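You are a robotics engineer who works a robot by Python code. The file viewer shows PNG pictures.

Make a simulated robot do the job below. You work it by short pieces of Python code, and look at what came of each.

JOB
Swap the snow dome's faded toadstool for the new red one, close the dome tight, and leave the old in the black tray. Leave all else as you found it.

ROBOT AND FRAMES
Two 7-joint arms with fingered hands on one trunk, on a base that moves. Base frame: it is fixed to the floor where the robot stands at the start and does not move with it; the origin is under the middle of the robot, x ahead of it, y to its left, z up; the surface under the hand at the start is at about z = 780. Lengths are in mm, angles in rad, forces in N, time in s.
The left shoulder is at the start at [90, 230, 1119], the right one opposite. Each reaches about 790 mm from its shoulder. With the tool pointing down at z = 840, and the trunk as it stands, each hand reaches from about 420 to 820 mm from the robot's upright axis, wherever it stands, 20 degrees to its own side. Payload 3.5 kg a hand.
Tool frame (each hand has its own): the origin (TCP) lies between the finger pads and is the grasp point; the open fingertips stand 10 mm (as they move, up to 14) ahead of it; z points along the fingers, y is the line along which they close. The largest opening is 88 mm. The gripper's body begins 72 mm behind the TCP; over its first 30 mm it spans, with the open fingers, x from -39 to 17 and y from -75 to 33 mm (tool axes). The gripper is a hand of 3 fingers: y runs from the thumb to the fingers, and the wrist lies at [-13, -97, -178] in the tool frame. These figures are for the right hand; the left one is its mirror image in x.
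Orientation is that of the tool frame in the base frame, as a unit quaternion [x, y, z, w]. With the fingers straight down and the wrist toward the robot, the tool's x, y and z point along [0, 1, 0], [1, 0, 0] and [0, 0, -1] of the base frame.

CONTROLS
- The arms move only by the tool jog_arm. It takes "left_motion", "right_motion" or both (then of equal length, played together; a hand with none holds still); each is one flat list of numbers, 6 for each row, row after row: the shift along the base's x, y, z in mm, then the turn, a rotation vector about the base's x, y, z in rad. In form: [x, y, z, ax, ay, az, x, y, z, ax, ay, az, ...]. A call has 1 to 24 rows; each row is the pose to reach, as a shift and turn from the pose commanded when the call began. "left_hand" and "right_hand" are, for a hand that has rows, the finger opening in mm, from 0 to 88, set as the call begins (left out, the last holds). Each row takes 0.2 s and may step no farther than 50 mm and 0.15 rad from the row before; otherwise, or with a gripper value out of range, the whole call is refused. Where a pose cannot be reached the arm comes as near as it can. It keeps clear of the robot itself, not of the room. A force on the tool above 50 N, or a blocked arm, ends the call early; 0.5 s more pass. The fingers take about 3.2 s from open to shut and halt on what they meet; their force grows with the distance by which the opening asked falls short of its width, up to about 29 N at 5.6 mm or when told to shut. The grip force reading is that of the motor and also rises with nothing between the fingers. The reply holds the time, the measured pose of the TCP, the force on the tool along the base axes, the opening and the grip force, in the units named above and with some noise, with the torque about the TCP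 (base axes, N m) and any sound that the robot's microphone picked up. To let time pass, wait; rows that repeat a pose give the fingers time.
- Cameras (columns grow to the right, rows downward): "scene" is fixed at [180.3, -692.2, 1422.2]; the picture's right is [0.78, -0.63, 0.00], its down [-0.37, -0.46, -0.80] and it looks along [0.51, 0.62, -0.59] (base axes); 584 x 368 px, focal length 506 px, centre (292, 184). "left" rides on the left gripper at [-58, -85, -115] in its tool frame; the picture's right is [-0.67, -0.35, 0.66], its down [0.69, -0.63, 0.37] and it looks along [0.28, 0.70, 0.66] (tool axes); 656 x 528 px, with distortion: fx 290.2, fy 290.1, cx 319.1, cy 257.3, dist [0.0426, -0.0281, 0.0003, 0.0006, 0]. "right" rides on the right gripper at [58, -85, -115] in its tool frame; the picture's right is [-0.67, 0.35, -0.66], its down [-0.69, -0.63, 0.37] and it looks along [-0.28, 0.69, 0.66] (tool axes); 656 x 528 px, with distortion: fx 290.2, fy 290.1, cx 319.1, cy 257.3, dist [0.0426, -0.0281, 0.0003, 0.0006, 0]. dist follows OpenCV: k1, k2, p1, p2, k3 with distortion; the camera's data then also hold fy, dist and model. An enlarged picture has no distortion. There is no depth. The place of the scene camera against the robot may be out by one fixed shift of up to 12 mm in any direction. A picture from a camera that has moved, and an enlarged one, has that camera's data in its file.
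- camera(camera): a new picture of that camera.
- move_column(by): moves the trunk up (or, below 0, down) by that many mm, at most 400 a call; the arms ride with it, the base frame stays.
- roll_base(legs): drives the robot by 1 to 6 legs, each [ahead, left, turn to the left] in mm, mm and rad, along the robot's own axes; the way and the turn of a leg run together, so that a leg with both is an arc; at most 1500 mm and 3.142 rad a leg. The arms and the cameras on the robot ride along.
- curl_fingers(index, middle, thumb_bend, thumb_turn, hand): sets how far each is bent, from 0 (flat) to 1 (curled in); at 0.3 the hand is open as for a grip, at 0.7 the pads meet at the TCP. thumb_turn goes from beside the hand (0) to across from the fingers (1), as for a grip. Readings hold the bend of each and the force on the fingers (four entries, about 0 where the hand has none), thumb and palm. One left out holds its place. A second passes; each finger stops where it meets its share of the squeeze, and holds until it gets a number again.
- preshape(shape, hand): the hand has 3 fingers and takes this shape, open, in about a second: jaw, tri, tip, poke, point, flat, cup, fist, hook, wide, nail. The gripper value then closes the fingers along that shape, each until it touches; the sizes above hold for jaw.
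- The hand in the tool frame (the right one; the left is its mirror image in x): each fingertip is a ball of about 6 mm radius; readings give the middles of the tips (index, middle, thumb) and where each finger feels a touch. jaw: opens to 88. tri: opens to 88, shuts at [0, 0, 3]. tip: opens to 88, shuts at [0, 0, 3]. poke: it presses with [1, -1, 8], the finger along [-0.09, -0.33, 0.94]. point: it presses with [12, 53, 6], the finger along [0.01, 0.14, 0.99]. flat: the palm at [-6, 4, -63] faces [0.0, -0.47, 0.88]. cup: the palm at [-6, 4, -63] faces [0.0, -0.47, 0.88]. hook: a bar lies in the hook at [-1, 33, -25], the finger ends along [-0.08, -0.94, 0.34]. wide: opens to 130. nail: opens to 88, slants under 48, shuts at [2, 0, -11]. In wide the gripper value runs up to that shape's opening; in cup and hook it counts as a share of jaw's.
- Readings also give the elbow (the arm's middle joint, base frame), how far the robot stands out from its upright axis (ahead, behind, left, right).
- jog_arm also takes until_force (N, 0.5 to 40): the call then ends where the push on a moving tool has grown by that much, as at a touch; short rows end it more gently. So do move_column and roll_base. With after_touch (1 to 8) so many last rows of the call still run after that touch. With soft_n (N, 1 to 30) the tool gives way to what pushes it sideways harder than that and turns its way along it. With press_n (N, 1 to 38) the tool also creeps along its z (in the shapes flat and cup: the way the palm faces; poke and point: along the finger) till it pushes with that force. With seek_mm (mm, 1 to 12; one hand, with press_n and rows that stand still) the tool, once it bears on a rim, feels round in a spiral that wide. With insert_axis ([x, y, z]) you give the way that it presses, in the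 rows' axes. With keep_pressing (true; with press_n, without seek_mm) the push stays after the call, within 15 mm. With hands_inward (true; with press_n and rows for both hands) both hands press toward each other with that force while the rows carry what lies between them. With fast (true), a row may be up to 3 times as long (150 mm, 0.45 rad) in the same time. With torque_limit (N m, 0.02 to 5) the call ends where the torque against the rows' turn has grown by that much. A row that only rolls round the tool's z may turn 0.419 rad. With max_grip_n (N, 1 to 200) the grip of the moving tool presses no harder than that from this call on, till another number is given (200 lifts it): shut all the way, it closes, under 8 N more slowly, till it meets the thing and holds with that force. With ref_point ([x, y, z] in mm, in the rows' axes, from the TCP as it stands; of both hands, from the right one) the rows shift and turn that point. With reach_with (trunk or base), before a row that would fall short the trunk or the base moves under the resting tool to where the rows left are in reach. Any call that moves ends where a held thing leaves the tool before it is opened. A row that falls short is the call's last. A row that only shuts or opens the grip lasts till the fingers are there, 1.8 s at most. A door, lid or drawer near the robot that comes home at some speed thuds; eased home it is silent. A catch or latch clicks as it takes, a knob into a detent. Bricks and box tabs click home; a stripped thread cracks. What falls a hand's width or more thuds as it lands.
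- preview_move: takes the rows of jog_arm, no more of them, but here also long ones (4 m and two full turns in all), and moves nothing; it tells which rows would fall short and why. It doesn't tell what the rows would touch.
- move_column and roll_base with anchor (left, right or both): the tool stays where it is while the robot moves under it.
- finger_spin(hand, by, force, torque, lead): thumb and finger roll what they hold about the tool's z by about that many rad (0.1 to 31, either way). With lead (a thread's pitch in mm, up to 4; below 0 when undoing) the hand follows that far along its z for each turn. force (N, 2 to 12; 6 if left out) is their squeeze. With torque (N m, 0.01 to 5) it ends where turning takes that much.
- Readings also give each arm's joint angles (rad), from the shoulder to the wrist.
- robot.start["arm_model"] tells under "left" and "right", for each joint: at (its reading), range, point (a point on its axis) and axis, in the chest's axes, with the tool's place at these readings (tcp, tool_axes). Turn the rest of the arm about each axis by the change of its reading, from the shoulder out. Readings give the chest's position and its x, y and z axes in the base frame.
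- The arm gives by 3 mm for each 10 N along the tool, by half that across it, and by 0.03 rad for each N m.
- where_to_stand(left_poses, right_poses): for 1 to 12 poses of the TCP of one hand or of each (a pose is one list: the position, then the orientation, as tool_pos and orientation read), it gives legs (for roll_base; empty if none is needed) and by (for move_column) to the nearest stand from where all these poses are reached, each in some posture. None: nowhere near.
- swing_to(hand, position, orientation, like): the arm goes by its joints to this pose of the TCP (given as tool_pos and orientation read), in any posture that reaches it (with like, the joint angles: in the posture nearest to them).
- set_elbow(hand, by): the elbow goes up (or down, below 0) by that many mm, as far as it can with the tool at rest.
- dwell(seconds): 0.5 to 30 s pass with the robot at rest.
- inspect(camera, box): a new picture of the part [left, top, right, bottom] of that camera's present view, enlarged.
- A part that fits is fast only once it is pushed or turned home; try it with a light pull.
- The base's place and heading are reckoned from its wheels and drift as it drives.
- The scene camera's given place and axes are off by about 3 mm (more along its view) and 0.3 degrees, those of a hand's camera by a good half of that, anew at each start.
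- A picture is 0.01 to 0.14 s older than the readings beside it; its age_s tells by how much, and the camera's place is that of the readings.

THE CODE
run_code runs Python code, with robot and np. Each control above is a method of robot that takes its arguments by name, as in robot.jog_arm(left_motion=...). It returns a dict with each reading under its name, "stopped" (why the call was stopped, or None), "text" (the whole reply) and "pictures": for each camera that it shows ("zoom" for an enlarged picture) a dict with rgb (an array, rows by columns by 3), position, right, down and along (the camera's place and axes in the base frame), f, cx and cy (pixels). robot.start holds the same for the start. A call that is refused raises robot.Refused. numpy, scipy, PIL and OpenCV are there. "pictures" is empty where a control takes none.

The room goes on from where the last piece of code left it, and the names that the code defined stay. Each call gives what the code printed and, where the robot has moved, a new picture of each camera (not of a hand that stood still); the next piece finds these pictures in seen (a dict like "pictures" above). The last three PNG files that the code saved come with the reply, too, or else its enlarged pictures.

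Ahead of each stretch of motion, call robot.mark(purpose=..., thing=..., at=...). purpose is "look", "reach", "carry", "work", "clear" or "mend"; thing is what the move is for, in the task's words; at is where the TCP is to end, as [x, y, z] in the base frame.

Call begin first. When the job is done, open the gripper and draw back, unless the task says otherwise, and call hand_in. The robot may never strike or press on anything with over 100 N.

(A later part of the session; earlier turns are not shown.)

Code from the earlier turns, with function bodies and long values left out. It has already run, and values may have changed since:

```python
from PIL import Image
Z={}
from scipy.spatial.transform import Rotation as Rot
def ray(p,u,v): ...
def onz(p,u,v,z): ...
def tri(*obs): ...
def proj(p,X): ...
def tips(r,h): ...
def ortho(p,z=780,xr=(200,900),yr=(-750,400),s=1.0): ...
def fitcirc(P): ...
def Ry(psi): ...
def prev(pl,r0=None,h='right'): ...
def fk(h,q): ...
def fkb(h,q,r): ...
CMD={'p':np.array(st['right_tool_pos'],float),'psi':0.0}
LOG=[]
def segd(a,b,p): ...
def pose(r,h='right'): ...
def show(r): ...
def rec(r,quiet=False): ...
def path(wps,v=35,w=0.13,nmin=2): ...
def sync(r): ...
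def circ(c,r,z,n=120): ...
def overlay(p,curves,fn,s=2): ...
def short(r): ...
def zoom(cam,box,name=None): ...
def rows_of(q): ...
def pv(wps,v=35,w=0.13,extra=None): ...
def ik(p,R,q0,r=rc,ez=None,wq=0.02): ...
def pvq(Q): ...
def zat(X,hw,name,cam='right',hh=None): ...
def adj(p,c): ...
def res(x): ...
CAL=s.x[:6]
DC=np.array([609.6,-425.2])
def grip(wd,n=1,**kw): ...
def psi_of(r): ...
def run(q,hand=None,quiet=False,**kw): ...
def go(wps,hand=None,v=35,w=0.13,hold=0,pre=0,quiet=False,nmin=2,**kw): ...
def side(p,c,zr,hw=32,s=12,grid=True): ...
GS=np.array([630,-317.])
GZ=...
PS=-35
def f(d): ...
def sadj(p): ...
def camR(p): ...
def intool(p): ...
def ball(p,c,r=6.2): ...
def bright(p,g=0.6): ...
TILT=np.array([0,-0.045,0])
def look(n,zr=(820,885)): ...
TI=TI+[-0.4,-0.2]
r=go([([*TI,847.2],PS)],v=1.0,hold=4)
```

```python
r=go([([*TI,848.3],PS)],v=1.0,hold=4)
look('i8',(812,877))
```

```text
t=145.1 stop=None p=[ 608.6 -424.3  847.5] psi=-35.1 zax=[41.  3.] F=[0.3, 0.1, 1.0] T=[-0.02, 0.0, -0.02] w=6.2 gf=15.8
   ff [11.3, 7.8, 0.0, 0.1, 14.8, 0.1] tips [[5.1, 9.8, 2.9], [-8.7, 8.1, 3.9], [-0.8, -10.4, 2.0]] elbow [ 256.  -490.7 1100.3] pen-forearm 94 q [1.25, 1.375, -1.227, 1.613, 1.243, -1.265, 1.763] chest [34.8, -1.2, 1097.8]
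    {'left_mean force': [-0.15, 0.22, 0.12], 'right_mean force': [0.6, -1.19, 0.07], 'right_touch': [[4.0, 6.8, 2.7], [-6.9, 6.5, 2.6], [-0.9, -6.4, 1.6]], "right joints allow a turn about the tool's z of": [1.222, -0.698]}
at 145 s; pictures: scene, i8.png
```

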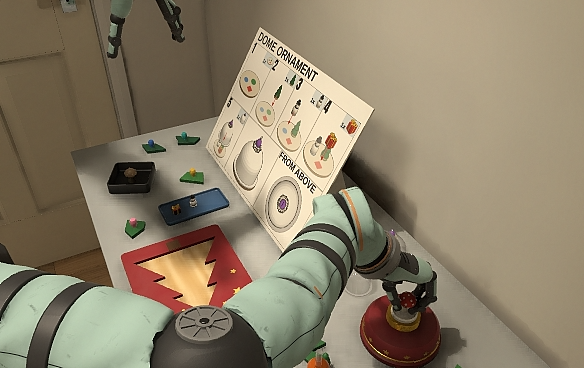

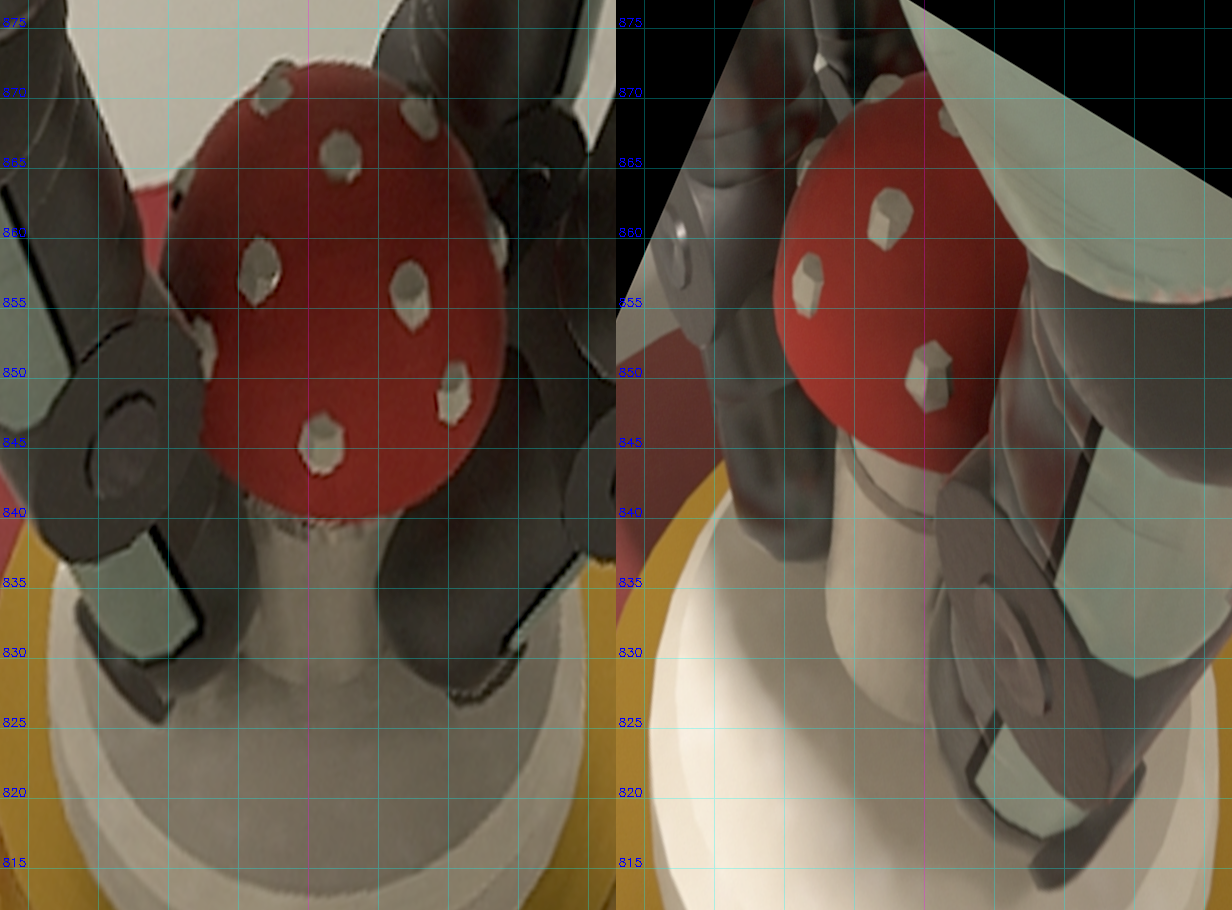

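```python
print([l for r_ in LOG for l in r_['text'].split('\n') if any(w in l.lower() for w in ('sound','click','thud','heard','microph'))])
robot.mark(purpose='work',thing="press the new red toadstool home again",at=[*TI,845])
r=go([([*TI,858],PS)],v=2.5,hold=2)
look('i9')
```

```text
[]
t=146.6 stop=None p=[ 608.1 -422.9  856.8] psi=-35.1 zax=[41.  3.] F=[-0.4, -0.1, -0.4] T=[0.0, 0.01, 0.02] w=6.1 gf=15.7
   ff [12.0, 7.0, 0.1, 0.0, 15.6, 0.1] tips [[5.1, 9.8, 2.9], [-9.1, 7.7, 3.3], [0.0, -10.0, 2.8]] elbow [ 255.6 -490.4 1103.4] pen-forearm 101 q [1.264, 1.384, -1.22, 1.62, 1.265, -1.285, 1.758] chest [34.8, -1.1, 1097.8]
    {'left_mean force': [-0.22, -0.02, -0.34], 'right_mean force': [0.38, -0.01, 0.13], 'right_touch': [[3.9, 7.4, 3.1], [-6.6, 4.8, 3.2], [-0.6, -7.9, 1.4]], "right joints allow a turn about the tool's z of": [1.222, -2.094]}
at 147 s; pictures: scene, right, i9.png
```

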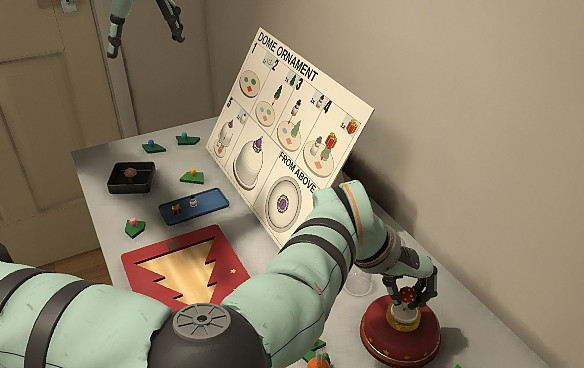

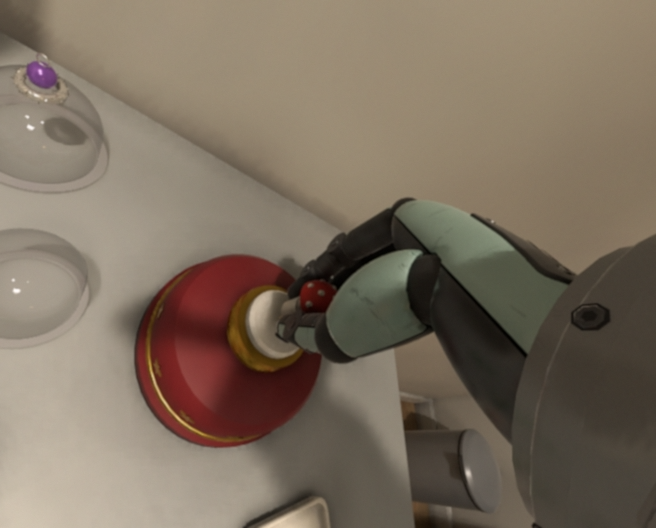

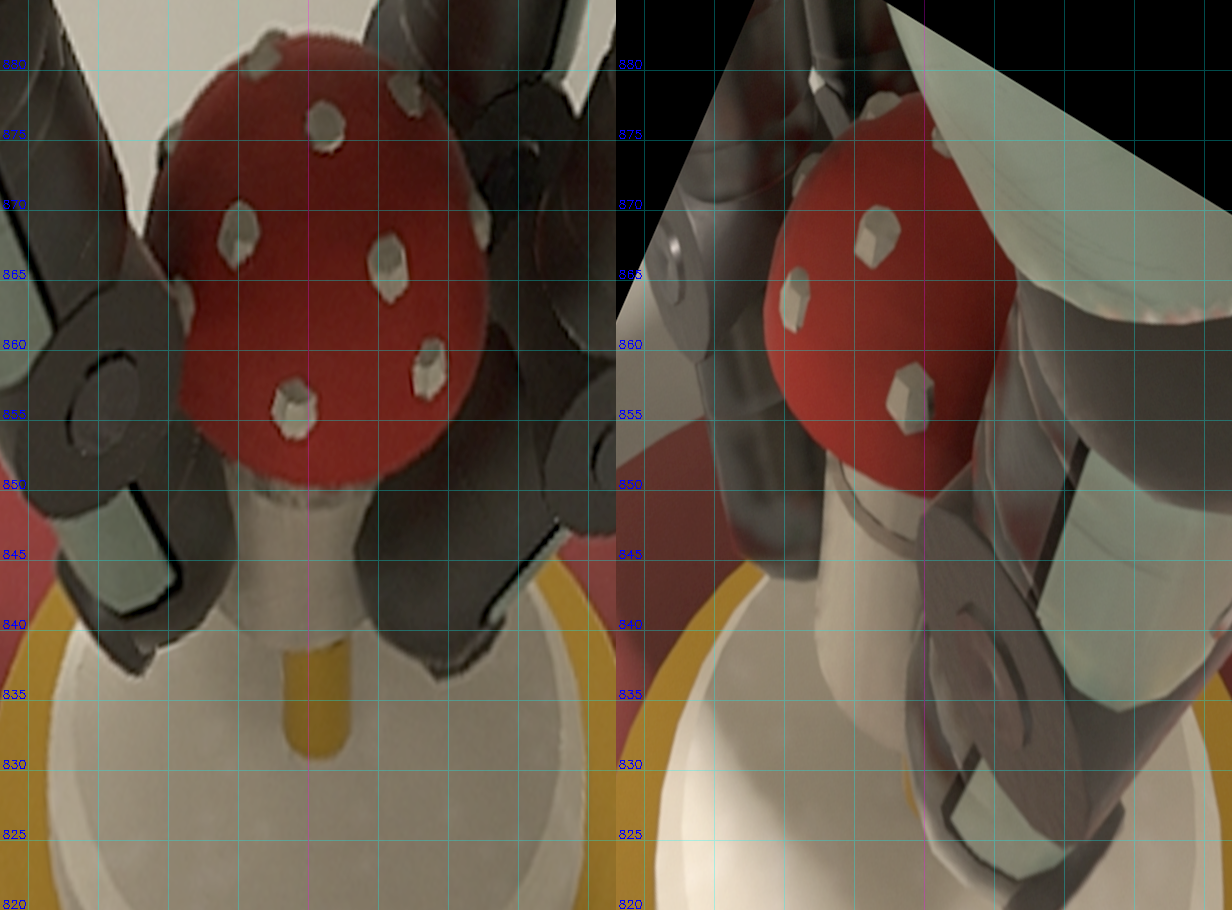

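```python
T2=np.array([-0.075,0.03,0]);d=np.array([-0.2,-0.9,-1.5])
r=rec(robot.jog_arm(right_motion=[float(x) for k in (0.5,1,1) for x in np.r_[d,T2]*k]))
CMD['p']=CMD['p']+d
RT=Rot.from_rotvec(T2)*Rot.from_rotvec(TILT)
look('i10')
```

```text
t=147.7 stop=None p=[ 607.5 -423.6  856.4] psi=-35.0 zax=[ 14. -74.] F=[0.1, -0.2, 0.3] T=[-0.04, -0.02, 0.04] w=6.1 gf=16.3
   ff [12.0, 7.0, 0.0, 0.0, 15.7, 0.0] tips [[5.1, 9.8, 2.9], [-9.1, 7.7, 3.3], [0.0, -10.0, 2.8]] elbow [ 263.4 -488.3 1107.8] pen-forearm 105 q [1.306, 1.358, -1.276, 1.616, 1.251, -1.36, 1.782] chest [33.5, -1.2, 1098.4]
    {'right_touch': [[3.3, 6.6, 2.7], [-7.2, 4.7, 2.6], [-0.2, -7.2, 1.1]], "right joints allow a turn about the tool's z of": [1.222, -2.094]}
at 148 s; pictures: scene, right, i10.png
```

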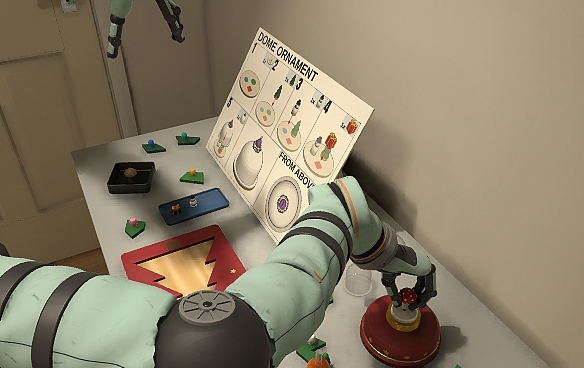

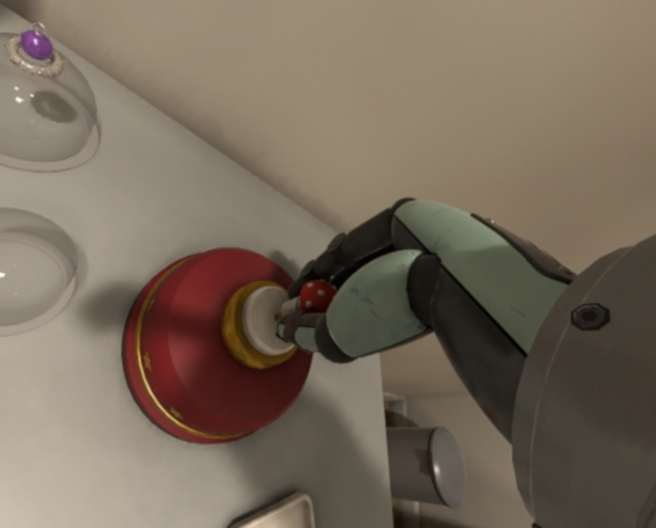

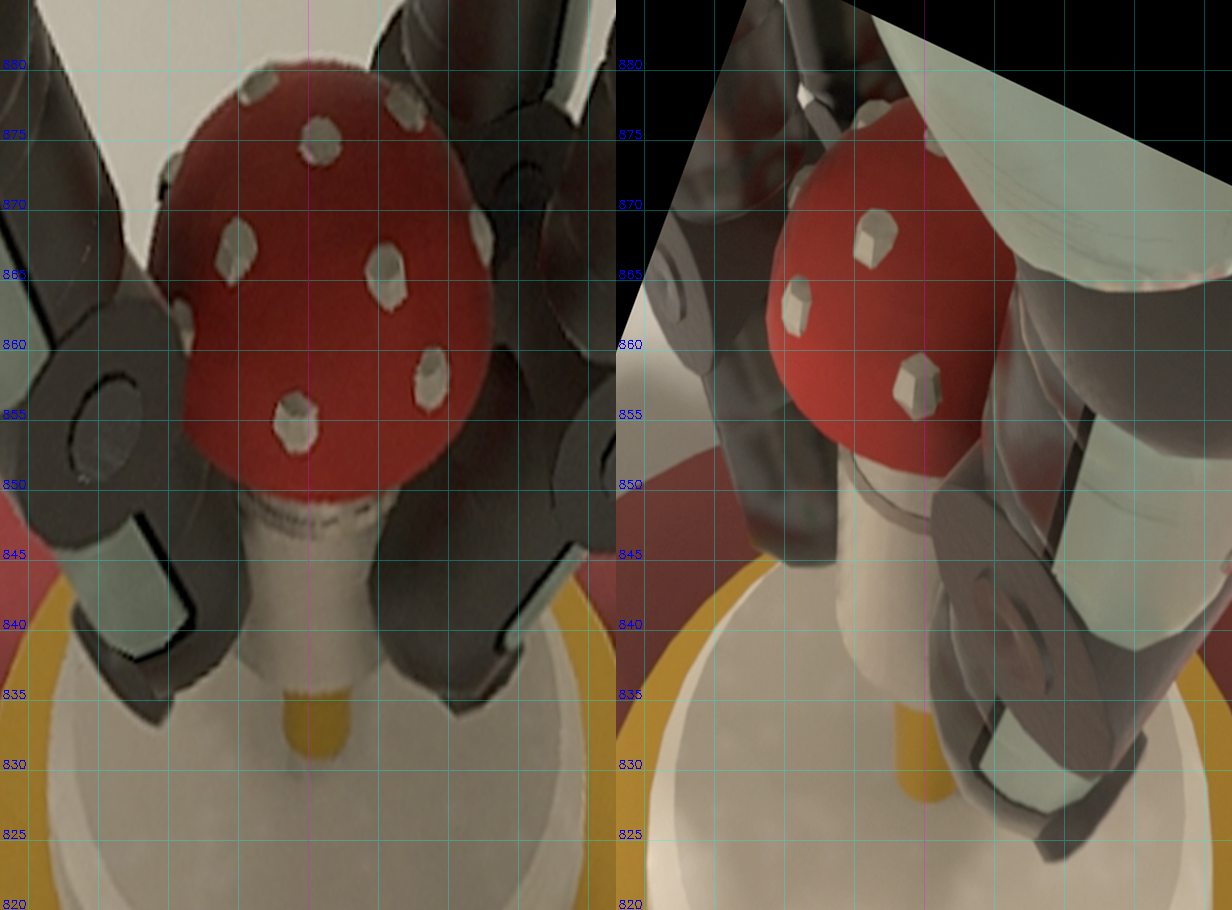

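```python
TI=CMD['p'][:2]+[0.6,0.7]
r=go([([*TI,855.5],PS),([*TI,848.5],PS)],v=1.5,hold=3,until_force=8)
look('i11',(812,877))
if not r['stopped']:
    r=go([([*TI,842.5],PS)],v=1.5,hold=3,until_force=10)
    look('i12',(812,877))
    robot.mark(purpose='work',thing="light pull on the new red toadstool",at=[*TI,848])
    r=go([([*TI,848.2],PS)],v=1.5,hold=4)
    look('i13',(812,877))
```

```text
t=149.8 stop=None p=[ 607.6 -424.6  848.2] psi=-35.0 zax=[ 14. -74.] F=[1.6, -0.8, 0.5] T=[0.01, 0.02, -0.05] w=6.2 gf=16.2
   ff [12.6, 7.8, 0.0, 0.0, 14.9, 0.0] tips [[5.5, 9.9, 2.8], [-9.1, 7.7, 3.3], [0.0, -10.0, 2.8]] elbow [ 266.1 -483.1 1100.4] pen-forearm 99 q [1.293, 1.347, -1.278, 1.607, 1.232, -1.347, 1.791] chest [33.8, -1.4, 1098.4]
    {'left_mean force': [0.05, 0.52, -0.28], 'right_mean force': [1.09, -1.08, 0.68], 'right_touch': [[3.6, 6.9, 2.9], [-7.3, 4.4, 3.4], [-0.7, -7.3, 1.4]], "right joints allow a turn about the tool's z of": [1.222, -2.094]}
t=151.6 stop=None p=[ 607.2 -422.4  847.7] psi=-34.9 zax=[ 15. -73.] F=[1.7, -2.6, 9.3] T=[0.06, 0.08, -0.05] w=6.3 gf=15.4
   ff [13.1, 9.3, 0.0, 0.0, 23.4, 0.1] tips [[5.5, 9.9, 2.8], [-9.1, 7.6, 3.9], [0.3, -8.6, 2.7]] elbow [ 266.  -483.5 1100. ] pen-forearm 99 q [1.288, 1.34, -1.278, 1.599, 1.227, -1.34, 1.787] chest [33.4, -0.9, 1098.7]
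    {'left_mean force': [-0.08, -0.57, -0.27], 'right_mean force': [1.06, -2.61, 9.25], 'right_touch': [[4.2, 7.2, 3.1], [-6.9, 6.5, 2.3], [1.2, -7.8, 4.4]], "right joints allow a turn about the tool's z of": [1.222, -2.094]}
t=153.5 stop=None p=[ 608.2 -422.9  846.8] psi=-35.0 zax=[ 15. -73.] F=[1.5, -2.6, -0.8] T=[-0.03, -0.02, -0.03] w=6.2 gf=15.6
   ff [11.3, 7.7, 0.0, 0.0, 15.0, 0.0] tips [[7.0, 10.1, 3.5], [-8.4, 8.3, 3.8], [0.3, -8.6, 2.7]] elbow [ 265.8 -484.1 1101. ] pen-forearm 99 q [1.29, 1.346, -1.276, 1.609, 1.23, -1.349, 1.792] chest [35.7, -2.3, 1097.7]
    {'left_mean force': [-0.26, 0.05, 0.18], 'right_mean force': [0.89, -1.94, -0.69], 'right_touch': [[5.1, 6.5, 2.3], [-7.5, 4.5, 2.8], [-0.4, -5.8, 0.7]], "right joints allow a turn about the tool's z of": [1.222, -2.094]}
at 154 s; pictures: scene, right, i11.png, i12.png, i13.png
```

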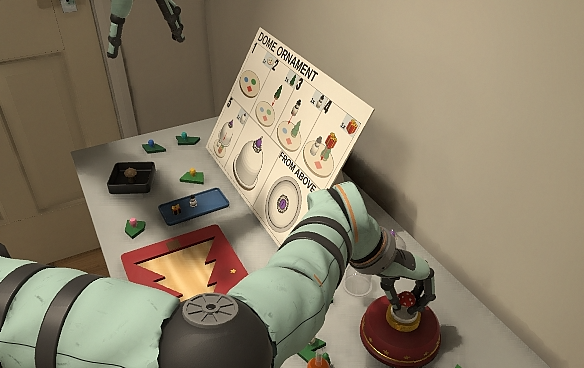

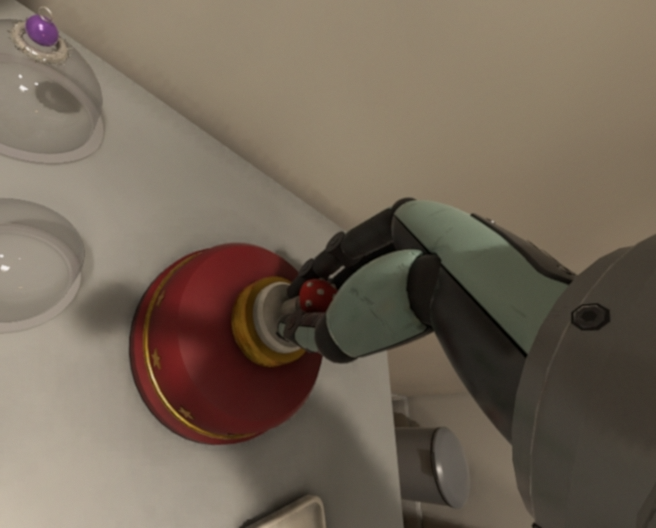

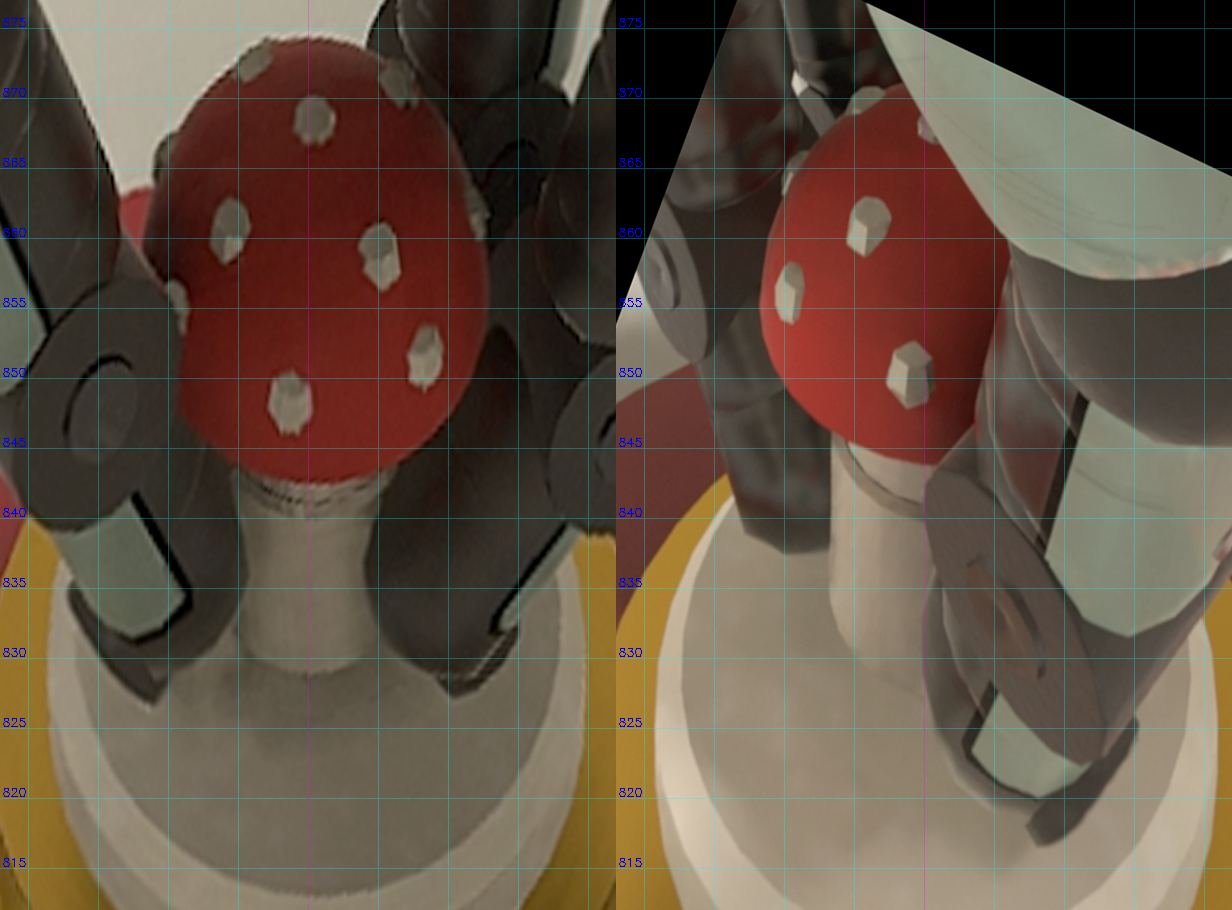

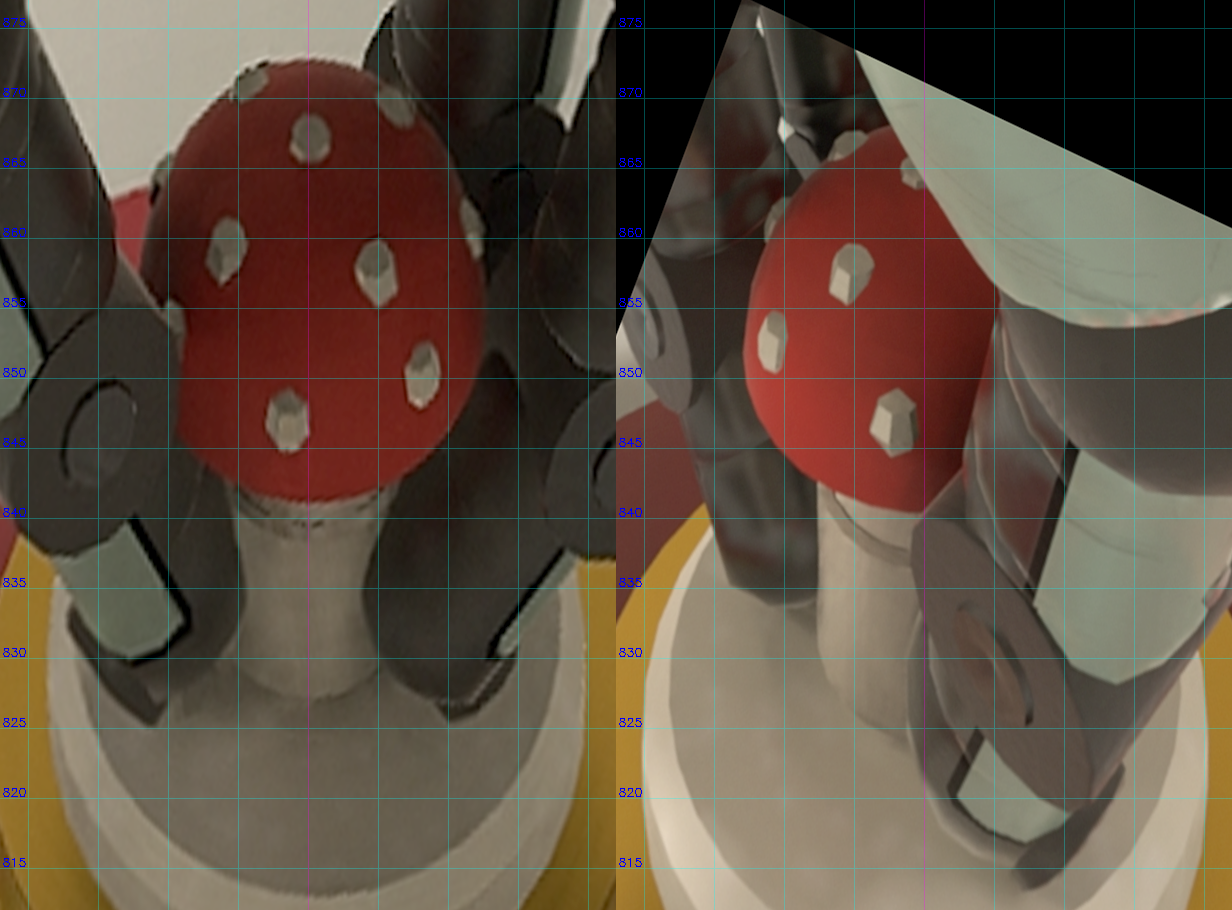

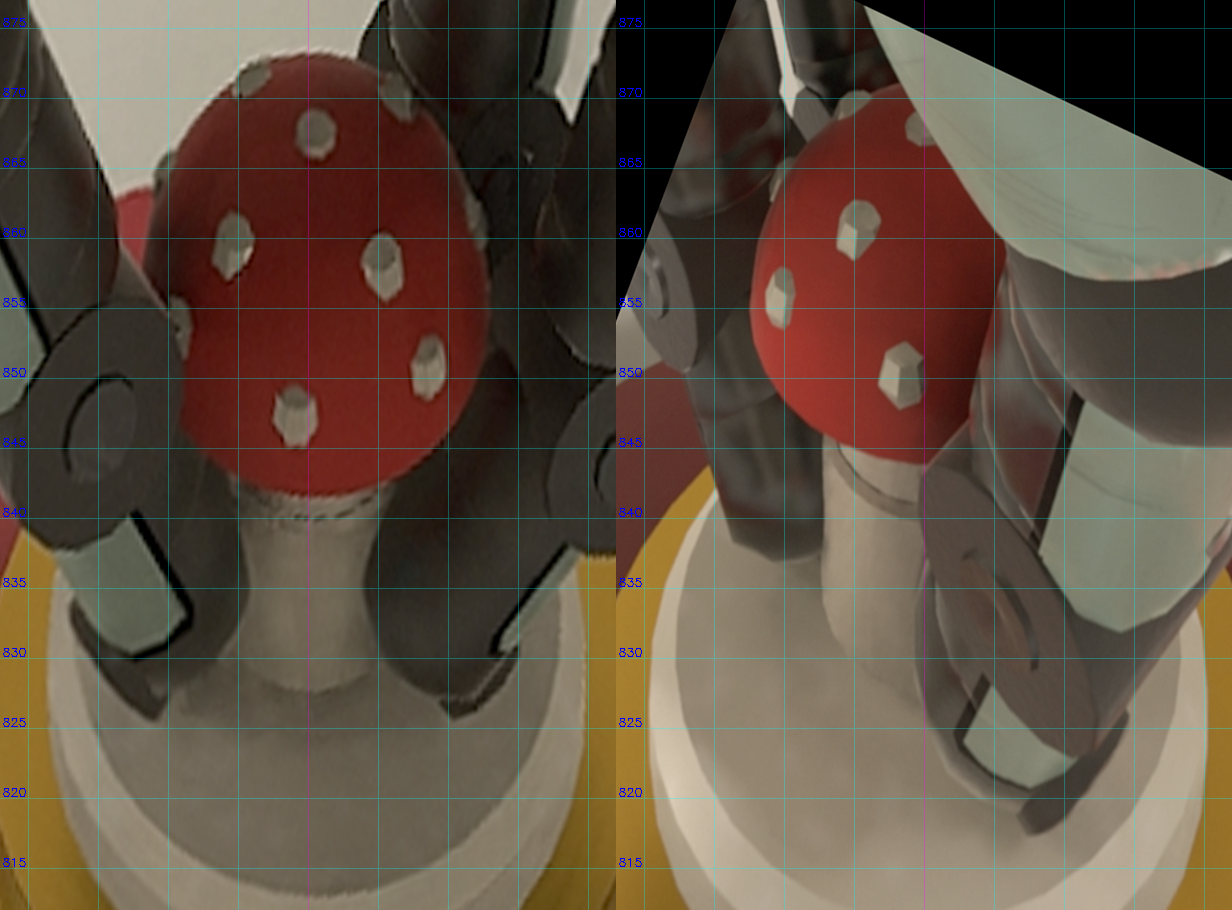

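```python
robot.mark(purpose='clear',thing="new red toadstool",at=[*TI,849])
r=go([([*TI,849],PS)],hand=38,hold=6)
look('i14',(810,880))
```

```text
t=156.5 stop=None p=[ 608.5 -423.5  847.9] psi=-35.0 zax=[ 15. -73.] F=[0.4, 0.4, -0.3] T=[-0.02, 0.01, 0.0] w=37.7 gf=0.1
   ff [0.0, 0.0, 0.0, 0.0, 0.0, 0.1] tips [[5.2, 25.2, 3.5], [-8.6, 25.3, 4.2], [0.5, -25.1, 1.9]] elbow [ 265.8 -484.1 1101. ] pen-forearm 99 q [1.292, 1.346, -1.276, 1.606, 1.232, -1.347, 1.787] chest [35.4, -1.9, 1097.7]
    {'left_mean force': [0.25, -0.09, -0.11], 'right_mean force': [-0.21, 0.02, 0.02], "right joints allow a turn about the tool's z of": [1.222, -2.094]}
at 157 s; pictures: scene, right, i14.png
```

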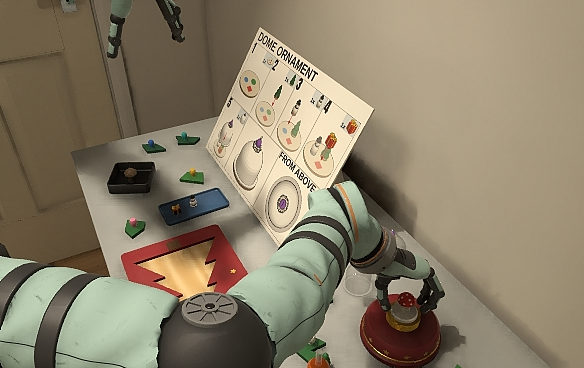

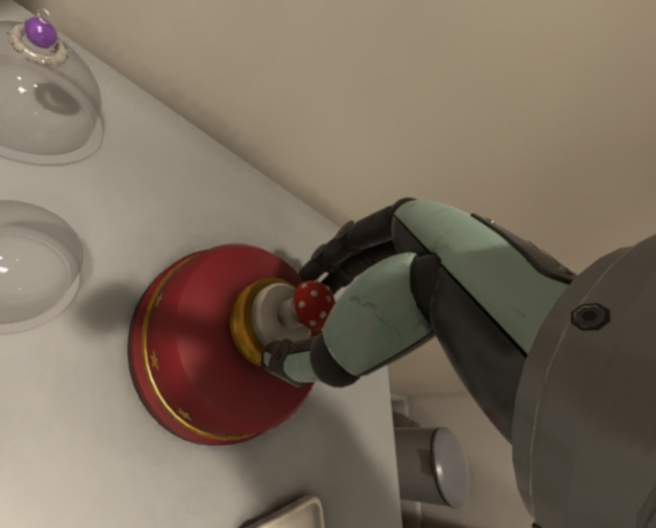

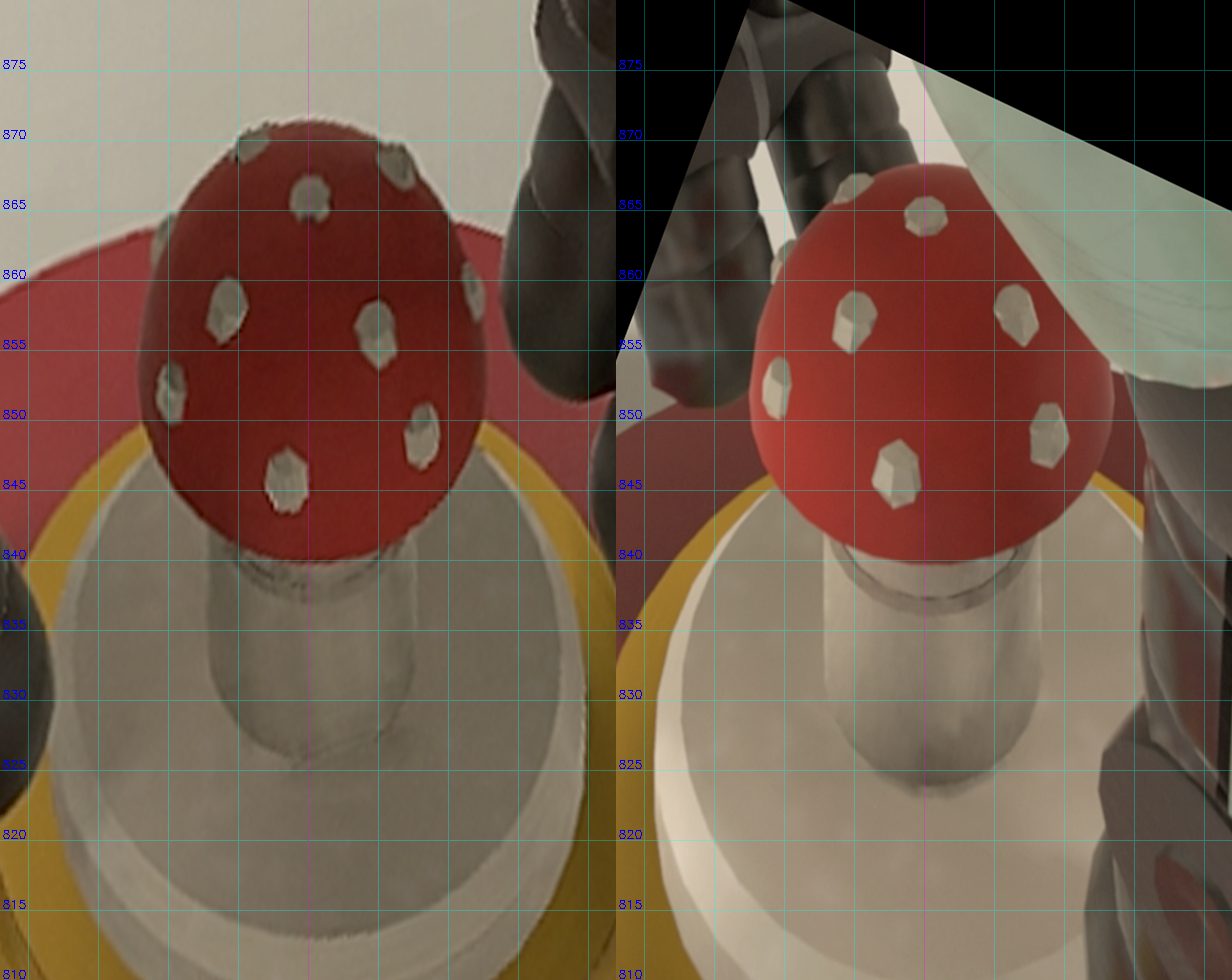

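```python
TT=(np.r_[DC,0]-Ry(PS).apply([-2.2,1.2,0]))[:2];print(TT)
robot.mark(purpose='work',thing="press the new red toadstool home from above",at=[*TT,873])
d=np.r_[TT,884]-CMD['p'];rv=RT.inv().as_rotvec()
r=rec(robot.jog_arm(right_motion=[float(x) for k in (0.15,0.45,0.8,1) for x in np.r_[d,rv]*k]))
CMD['p']=CMD['p']+d
r=go([([*TT,880],PS)],hand=4,nmin=7)
r=go([([*TT,866],PS)],v=1.3,until_force=10)
print(CMD)
look('i15',(815,885))
```

```text
[ 609.88 -422.71]
t=157.7 stop=None p=[ 608.3 -423.5  884.2] psi=-35.0 zax=[-0.  4.] F=[0.2, -0.9, 0.2] T=[-0.04, 0.01, 0.0] w=37.6 gf=0.1
   ff [0.0, 0.0, 0.1, 0.0, 0.0, 0.0] tips [[5.2, 25.2, 3.5], [-8.6, 25.3, 4.2], [0.5, -25.1, 1.9]] elbow [ 260.  -487.3 1116.5] pen-forearm 124 q [1.333, 1.395, -1.23, 1.599, 1.384, -1.356, 1.696] chest [35.5, -1.8, 1097.7]
    {"right joints allow a turn about the tool's z of": [1.222, -1.92]}
t=160.7 stop=None p=[ 608.8 -423.4  880.6] psi=-35.0 zax=[-0.  4.] F=[-0.8, -0.5, 0.8] T=[-0.01, 0.04, 0.0] w=3.2 gf=0.1
   ff [0.1, 0.1, 0.0, 0.0, 0.1, 0.0] tips [[4.6, 8.4, 3.8], [-9.7, 8.5, 3.5], [0.2, -7.5, 2.3]] elbow [ 258.  -489.8 1114.1] pen-forearm 121 q [1.328, 1.389, -1.232, 1.595, 1.375, -1.351, 1.7] chest [35.4, -1.9, 1097.7]
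    {"right joints allow a turn about the tool's z of": [1.222, -1.92]}
t=163.3 stop=stopped in row 10 (right hand): the force on the tool changed by as much as was asked; the commanded pose now lies on the row's line, as far along as the tool got p=[ 609.4 -424.2  873.4] psi=-35.2 zax=[ 1. -2.] F=[0.5, -1.8, 4.4] T=[-0.01, 0.03, 0.0] w=3.8 gf=0.0
   ff [0.0, 3.9, 0.1, 0.0, 0.8, 0.1] tips [[4.6, 7.0, 2.8], [-9.0, 8.0, 3.7], [0.4, -8.0, 2.9]] elbow [ 261.  -486.9 1109.6] pen-forearm 116 q [1.316, 1.379, -1.232, 1.585, 1.351, -1.339, 1.703] chest [33.6, -0.8, 1097.7]
    {'right_touch': [None, [-5.4, 6.2, 9.7], [-0.3, -5.8, 7.7]], "right joints allow a turn about the tool's z of": [1.222, -1.92], 'stopped in row 10 (right hand)': "the force on the tool changed by as much as was asked; the commanded pose now lies on the row's line, as far along as the tool got"}
{'p': array([ 609.88, -422.71,  873.41]), 'psi': -35.0}
at 163 s; pictures: scene, right, i15.png
```

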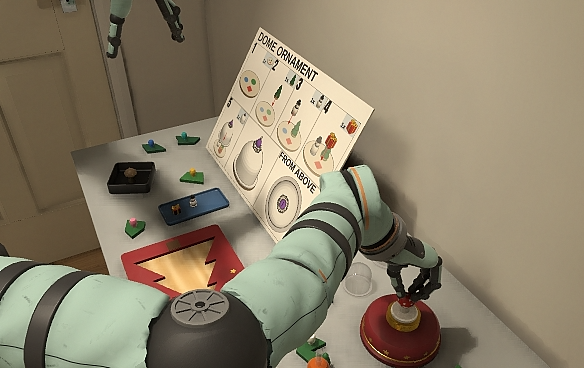

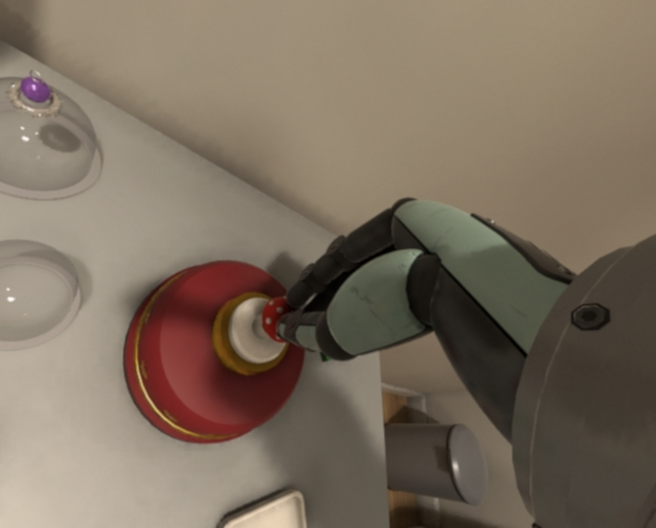

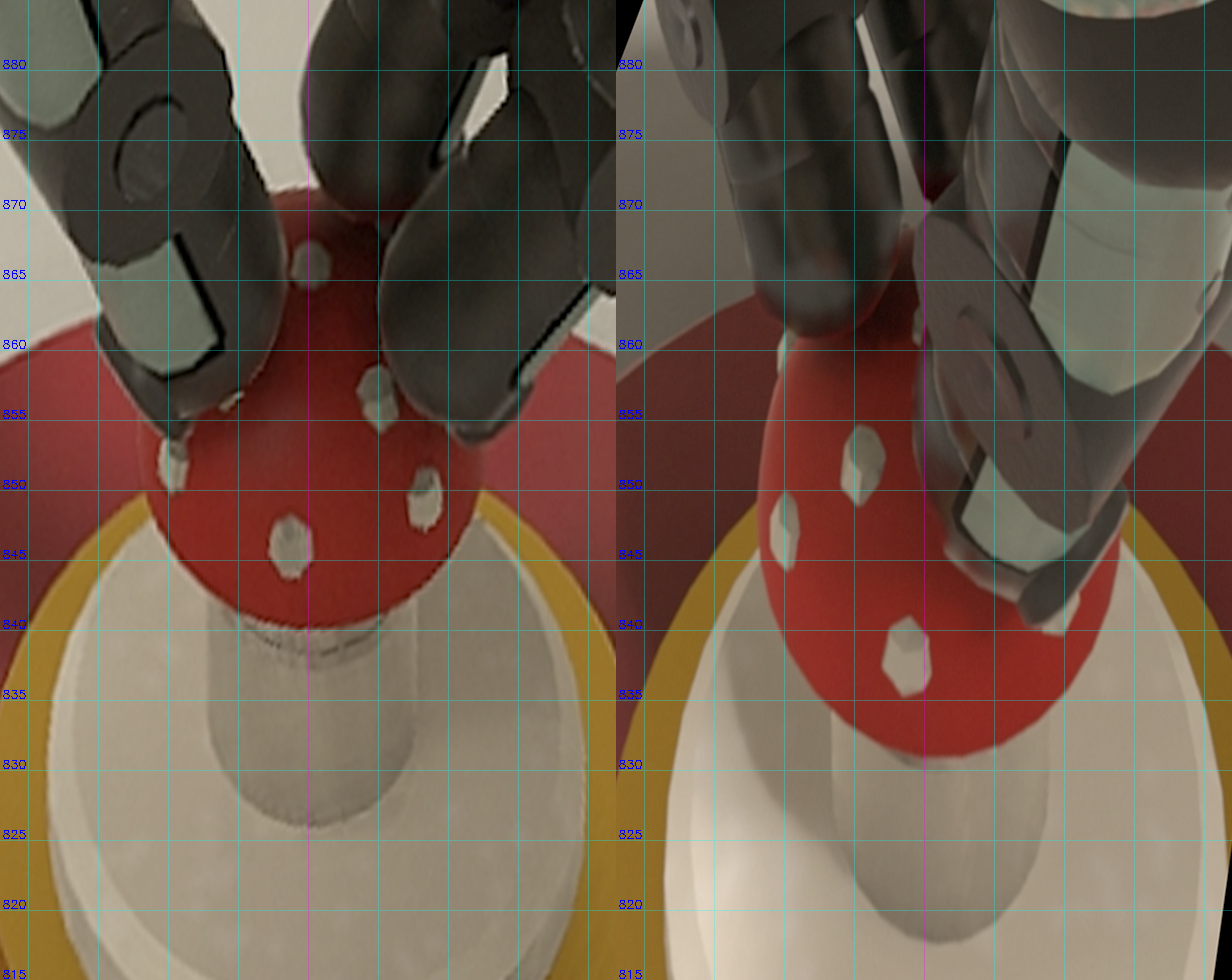

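```python
robot.mark(purpose='reach',thing="glass dome",at=[*GS,GZ+0.5])
wp=[([*TT,888],PS),([622,-365,885],-20),([*GS,850],-12)]
if pv(wp,v=16,extra=[([*GS,GZ],-12)]):
    r=go(wp,v=16,hand=57)
    zat([610,-425,845],30,'s_new',cam='scene',hh=30)
    if r['right_grip_width']>50:
        r=go([([*GS,GZ+0.5],-12)],v=12)
        r=grip(20,n=2,max_grip_n=10)
        zat([*GS,795],100,'r_gl5');zat([*GS,795],45,'s_gl5',cam='scene')
```

```text
12 every row is in reach
t=165.9 stop=None p=[ 629.2 -317.4  848.4] psi=-12.3 zax=[-10.   2.] F=[-0.1, -0.7, -0.5] T=[0.03, 0.0, -0.03] w=55.5 gf=0.0
   ff [0.0, 0.0, 0.0, 0.1, 0.0, 0.1] tips [[4.9, 34.2, 3.7], [-10.3, 34.3, 4.2], [0.2, -34.8, 2.5]] elbow [ 293.2 -461.4 1080.1] pen-forearm 111 q [1.304, 1.213, -1.203, 1.607, 1.281, -1.211, 1.44] chest [35.8, -1.6, 1098.0]
    {"right joints allow a turn about the tool's z of": [1.396, -1.745]}
t=167.2 stop=None p=[ 628.7 -316.1  799. ] psi=-12.3 zax=[-8.  1.] F=[-0.2, -0.3, -0.5] T=[0.0, 0.0, 0.01] w=55.5 gf=0.1
   ff [0.1, 0.0, 0.1, 0.0, 0.0, 0.0] tips [[4.9, 34.2, 3.7], [-10.3, 34.3, 4.2], [0.2, -34.8, 2.5]] elbow [ 294.1 -455.6 1060.1] pen-forearm 88 q [1.225, 1.152, -1.215, 1.548, 1.164, -1.126, 1.449] chest [35.7, -1.7, 1098.0]
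    {"right joints allow a turn about the tool's z of": [1.92, -1.745]}
t=168.3 stop=None p=[ 628.7 -316.1  799. ] psi=-12.3 zax=[-10.   2.] F=[-0.3, 0.1, 0.0] T=[-0.02, -0.01, 0.03] w=36.6 gf=10.2
   ff [5.7, 2.5, 0.0, 0.0, 8.1, 0.0] tips [[5.1, 24.4, 2.4], [-8.8, 24.0, 3.1], [-0.4, -23.9, 2.4]] elbow [ 294.1 -455.6 1060.1] pen-forearm 88 q [1.225, 1.152, -1.215, 1.548, 1.164, -1.126, 1.449] chest [35.8, -1.7, 1098.0]
    {'left_mean force': [0.15, -0.09, -0.01], 'right_mean force': [-0.01, -0.06, -0.11], 'right_touch': [[5.1, 20.6, 3.2], [-8.1, 20.3, 3.3], [-0.3, -20.1, 1.4]], "right joints allow a turn about the tool's z of": [1.92, -1.745]}
at 168 s; pictures: scene, right, 373_zoom.png, 377_zoom.png, 379_zoom.png
```

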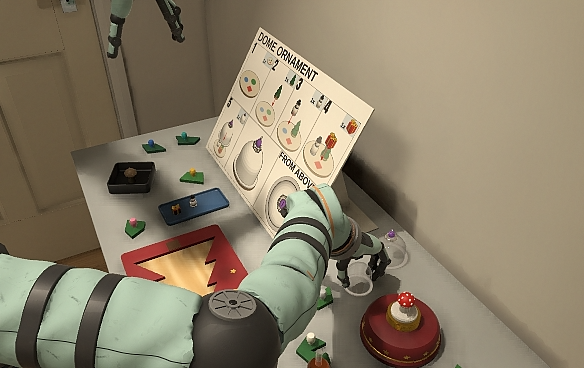

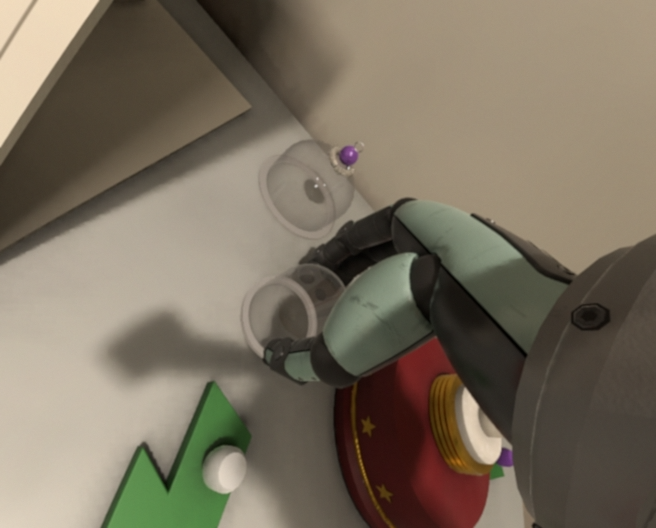

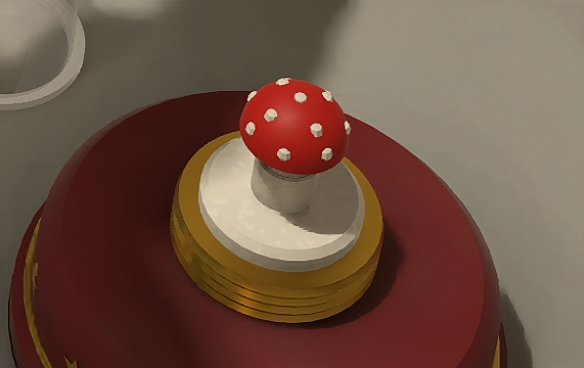

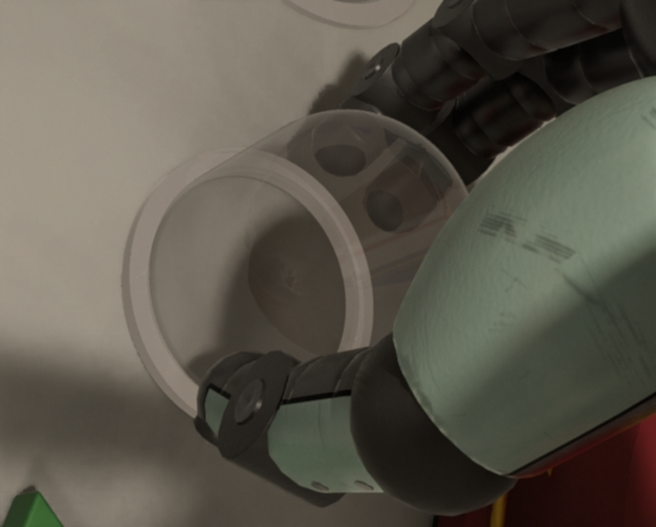

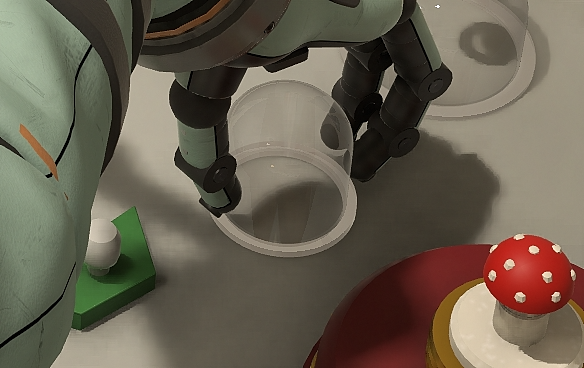

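```python
TG=(np.r_[DC,0]-Ry(-25).apply([-1.8,0.8,0]))[:2];print(TG)
robot.mark(purpose='carry',thing="glass dome back over the toadstool",at=[*TG,852])
wp=[([*GS,865],-13),([618,-388,906],-21),([*TG,902],-25),([*TG,888],-25),([*TG,862],-25)]
if pv(wp,v=20):
    r=go(wp,v=20,hold=1)
    def look2(n,zr=(795,885)):
        zat([610,-425,845],36,'s_'+n,cam='scene',hh=34);zoom('right',[205,245,365,385],'r_'+n)
        a=side(sadj(Z['s_'+n]),DC,zr,hw=33,s=10);b=side(adj(Z['r_'+n],CAL),DC,(zr[0]-15,zr[1]-15),hw=33,s=10)
        Image.fromarray(np.hstack([a,b])).save(n+'.png')
    look2('j0')
```

```text
[ 609.64 -423.23]
13 every row is in reach
t=171.3 stop=None p=[ 608.9 -422.9  859.7] psi=-25.2 zax=[-5.  4.] F=[0.7, 0.4, -1.0] T=[0.0, -0.02, 0.04] w=35.9 gf=10.2
   ff [6.2, 2.7, 0.0, 0.0, 8.7, 0.0] tips [[5.7, 24.3, 3.5], [-9.7, 23.2, 3.3], [-0.4, -25.2, 1.6]] elbow [ 250.3 -491.4 1107.4] pen-forearm 103 q [1.262, 1.401, -1.213, 1.585, 1.333, -1.168, 1.47] chest [35.6, -2.0, 1097.9]
    {'right_touch': [[4.5, 20.3, 3.7], [-8.2, 19.4, 2.4], [-0.1, -20.1, 2.0]], "right joints allow a turn about the tool's z of": [1.396, -1.745]}
at 171 s; pictures: scene, right, j0.png
```

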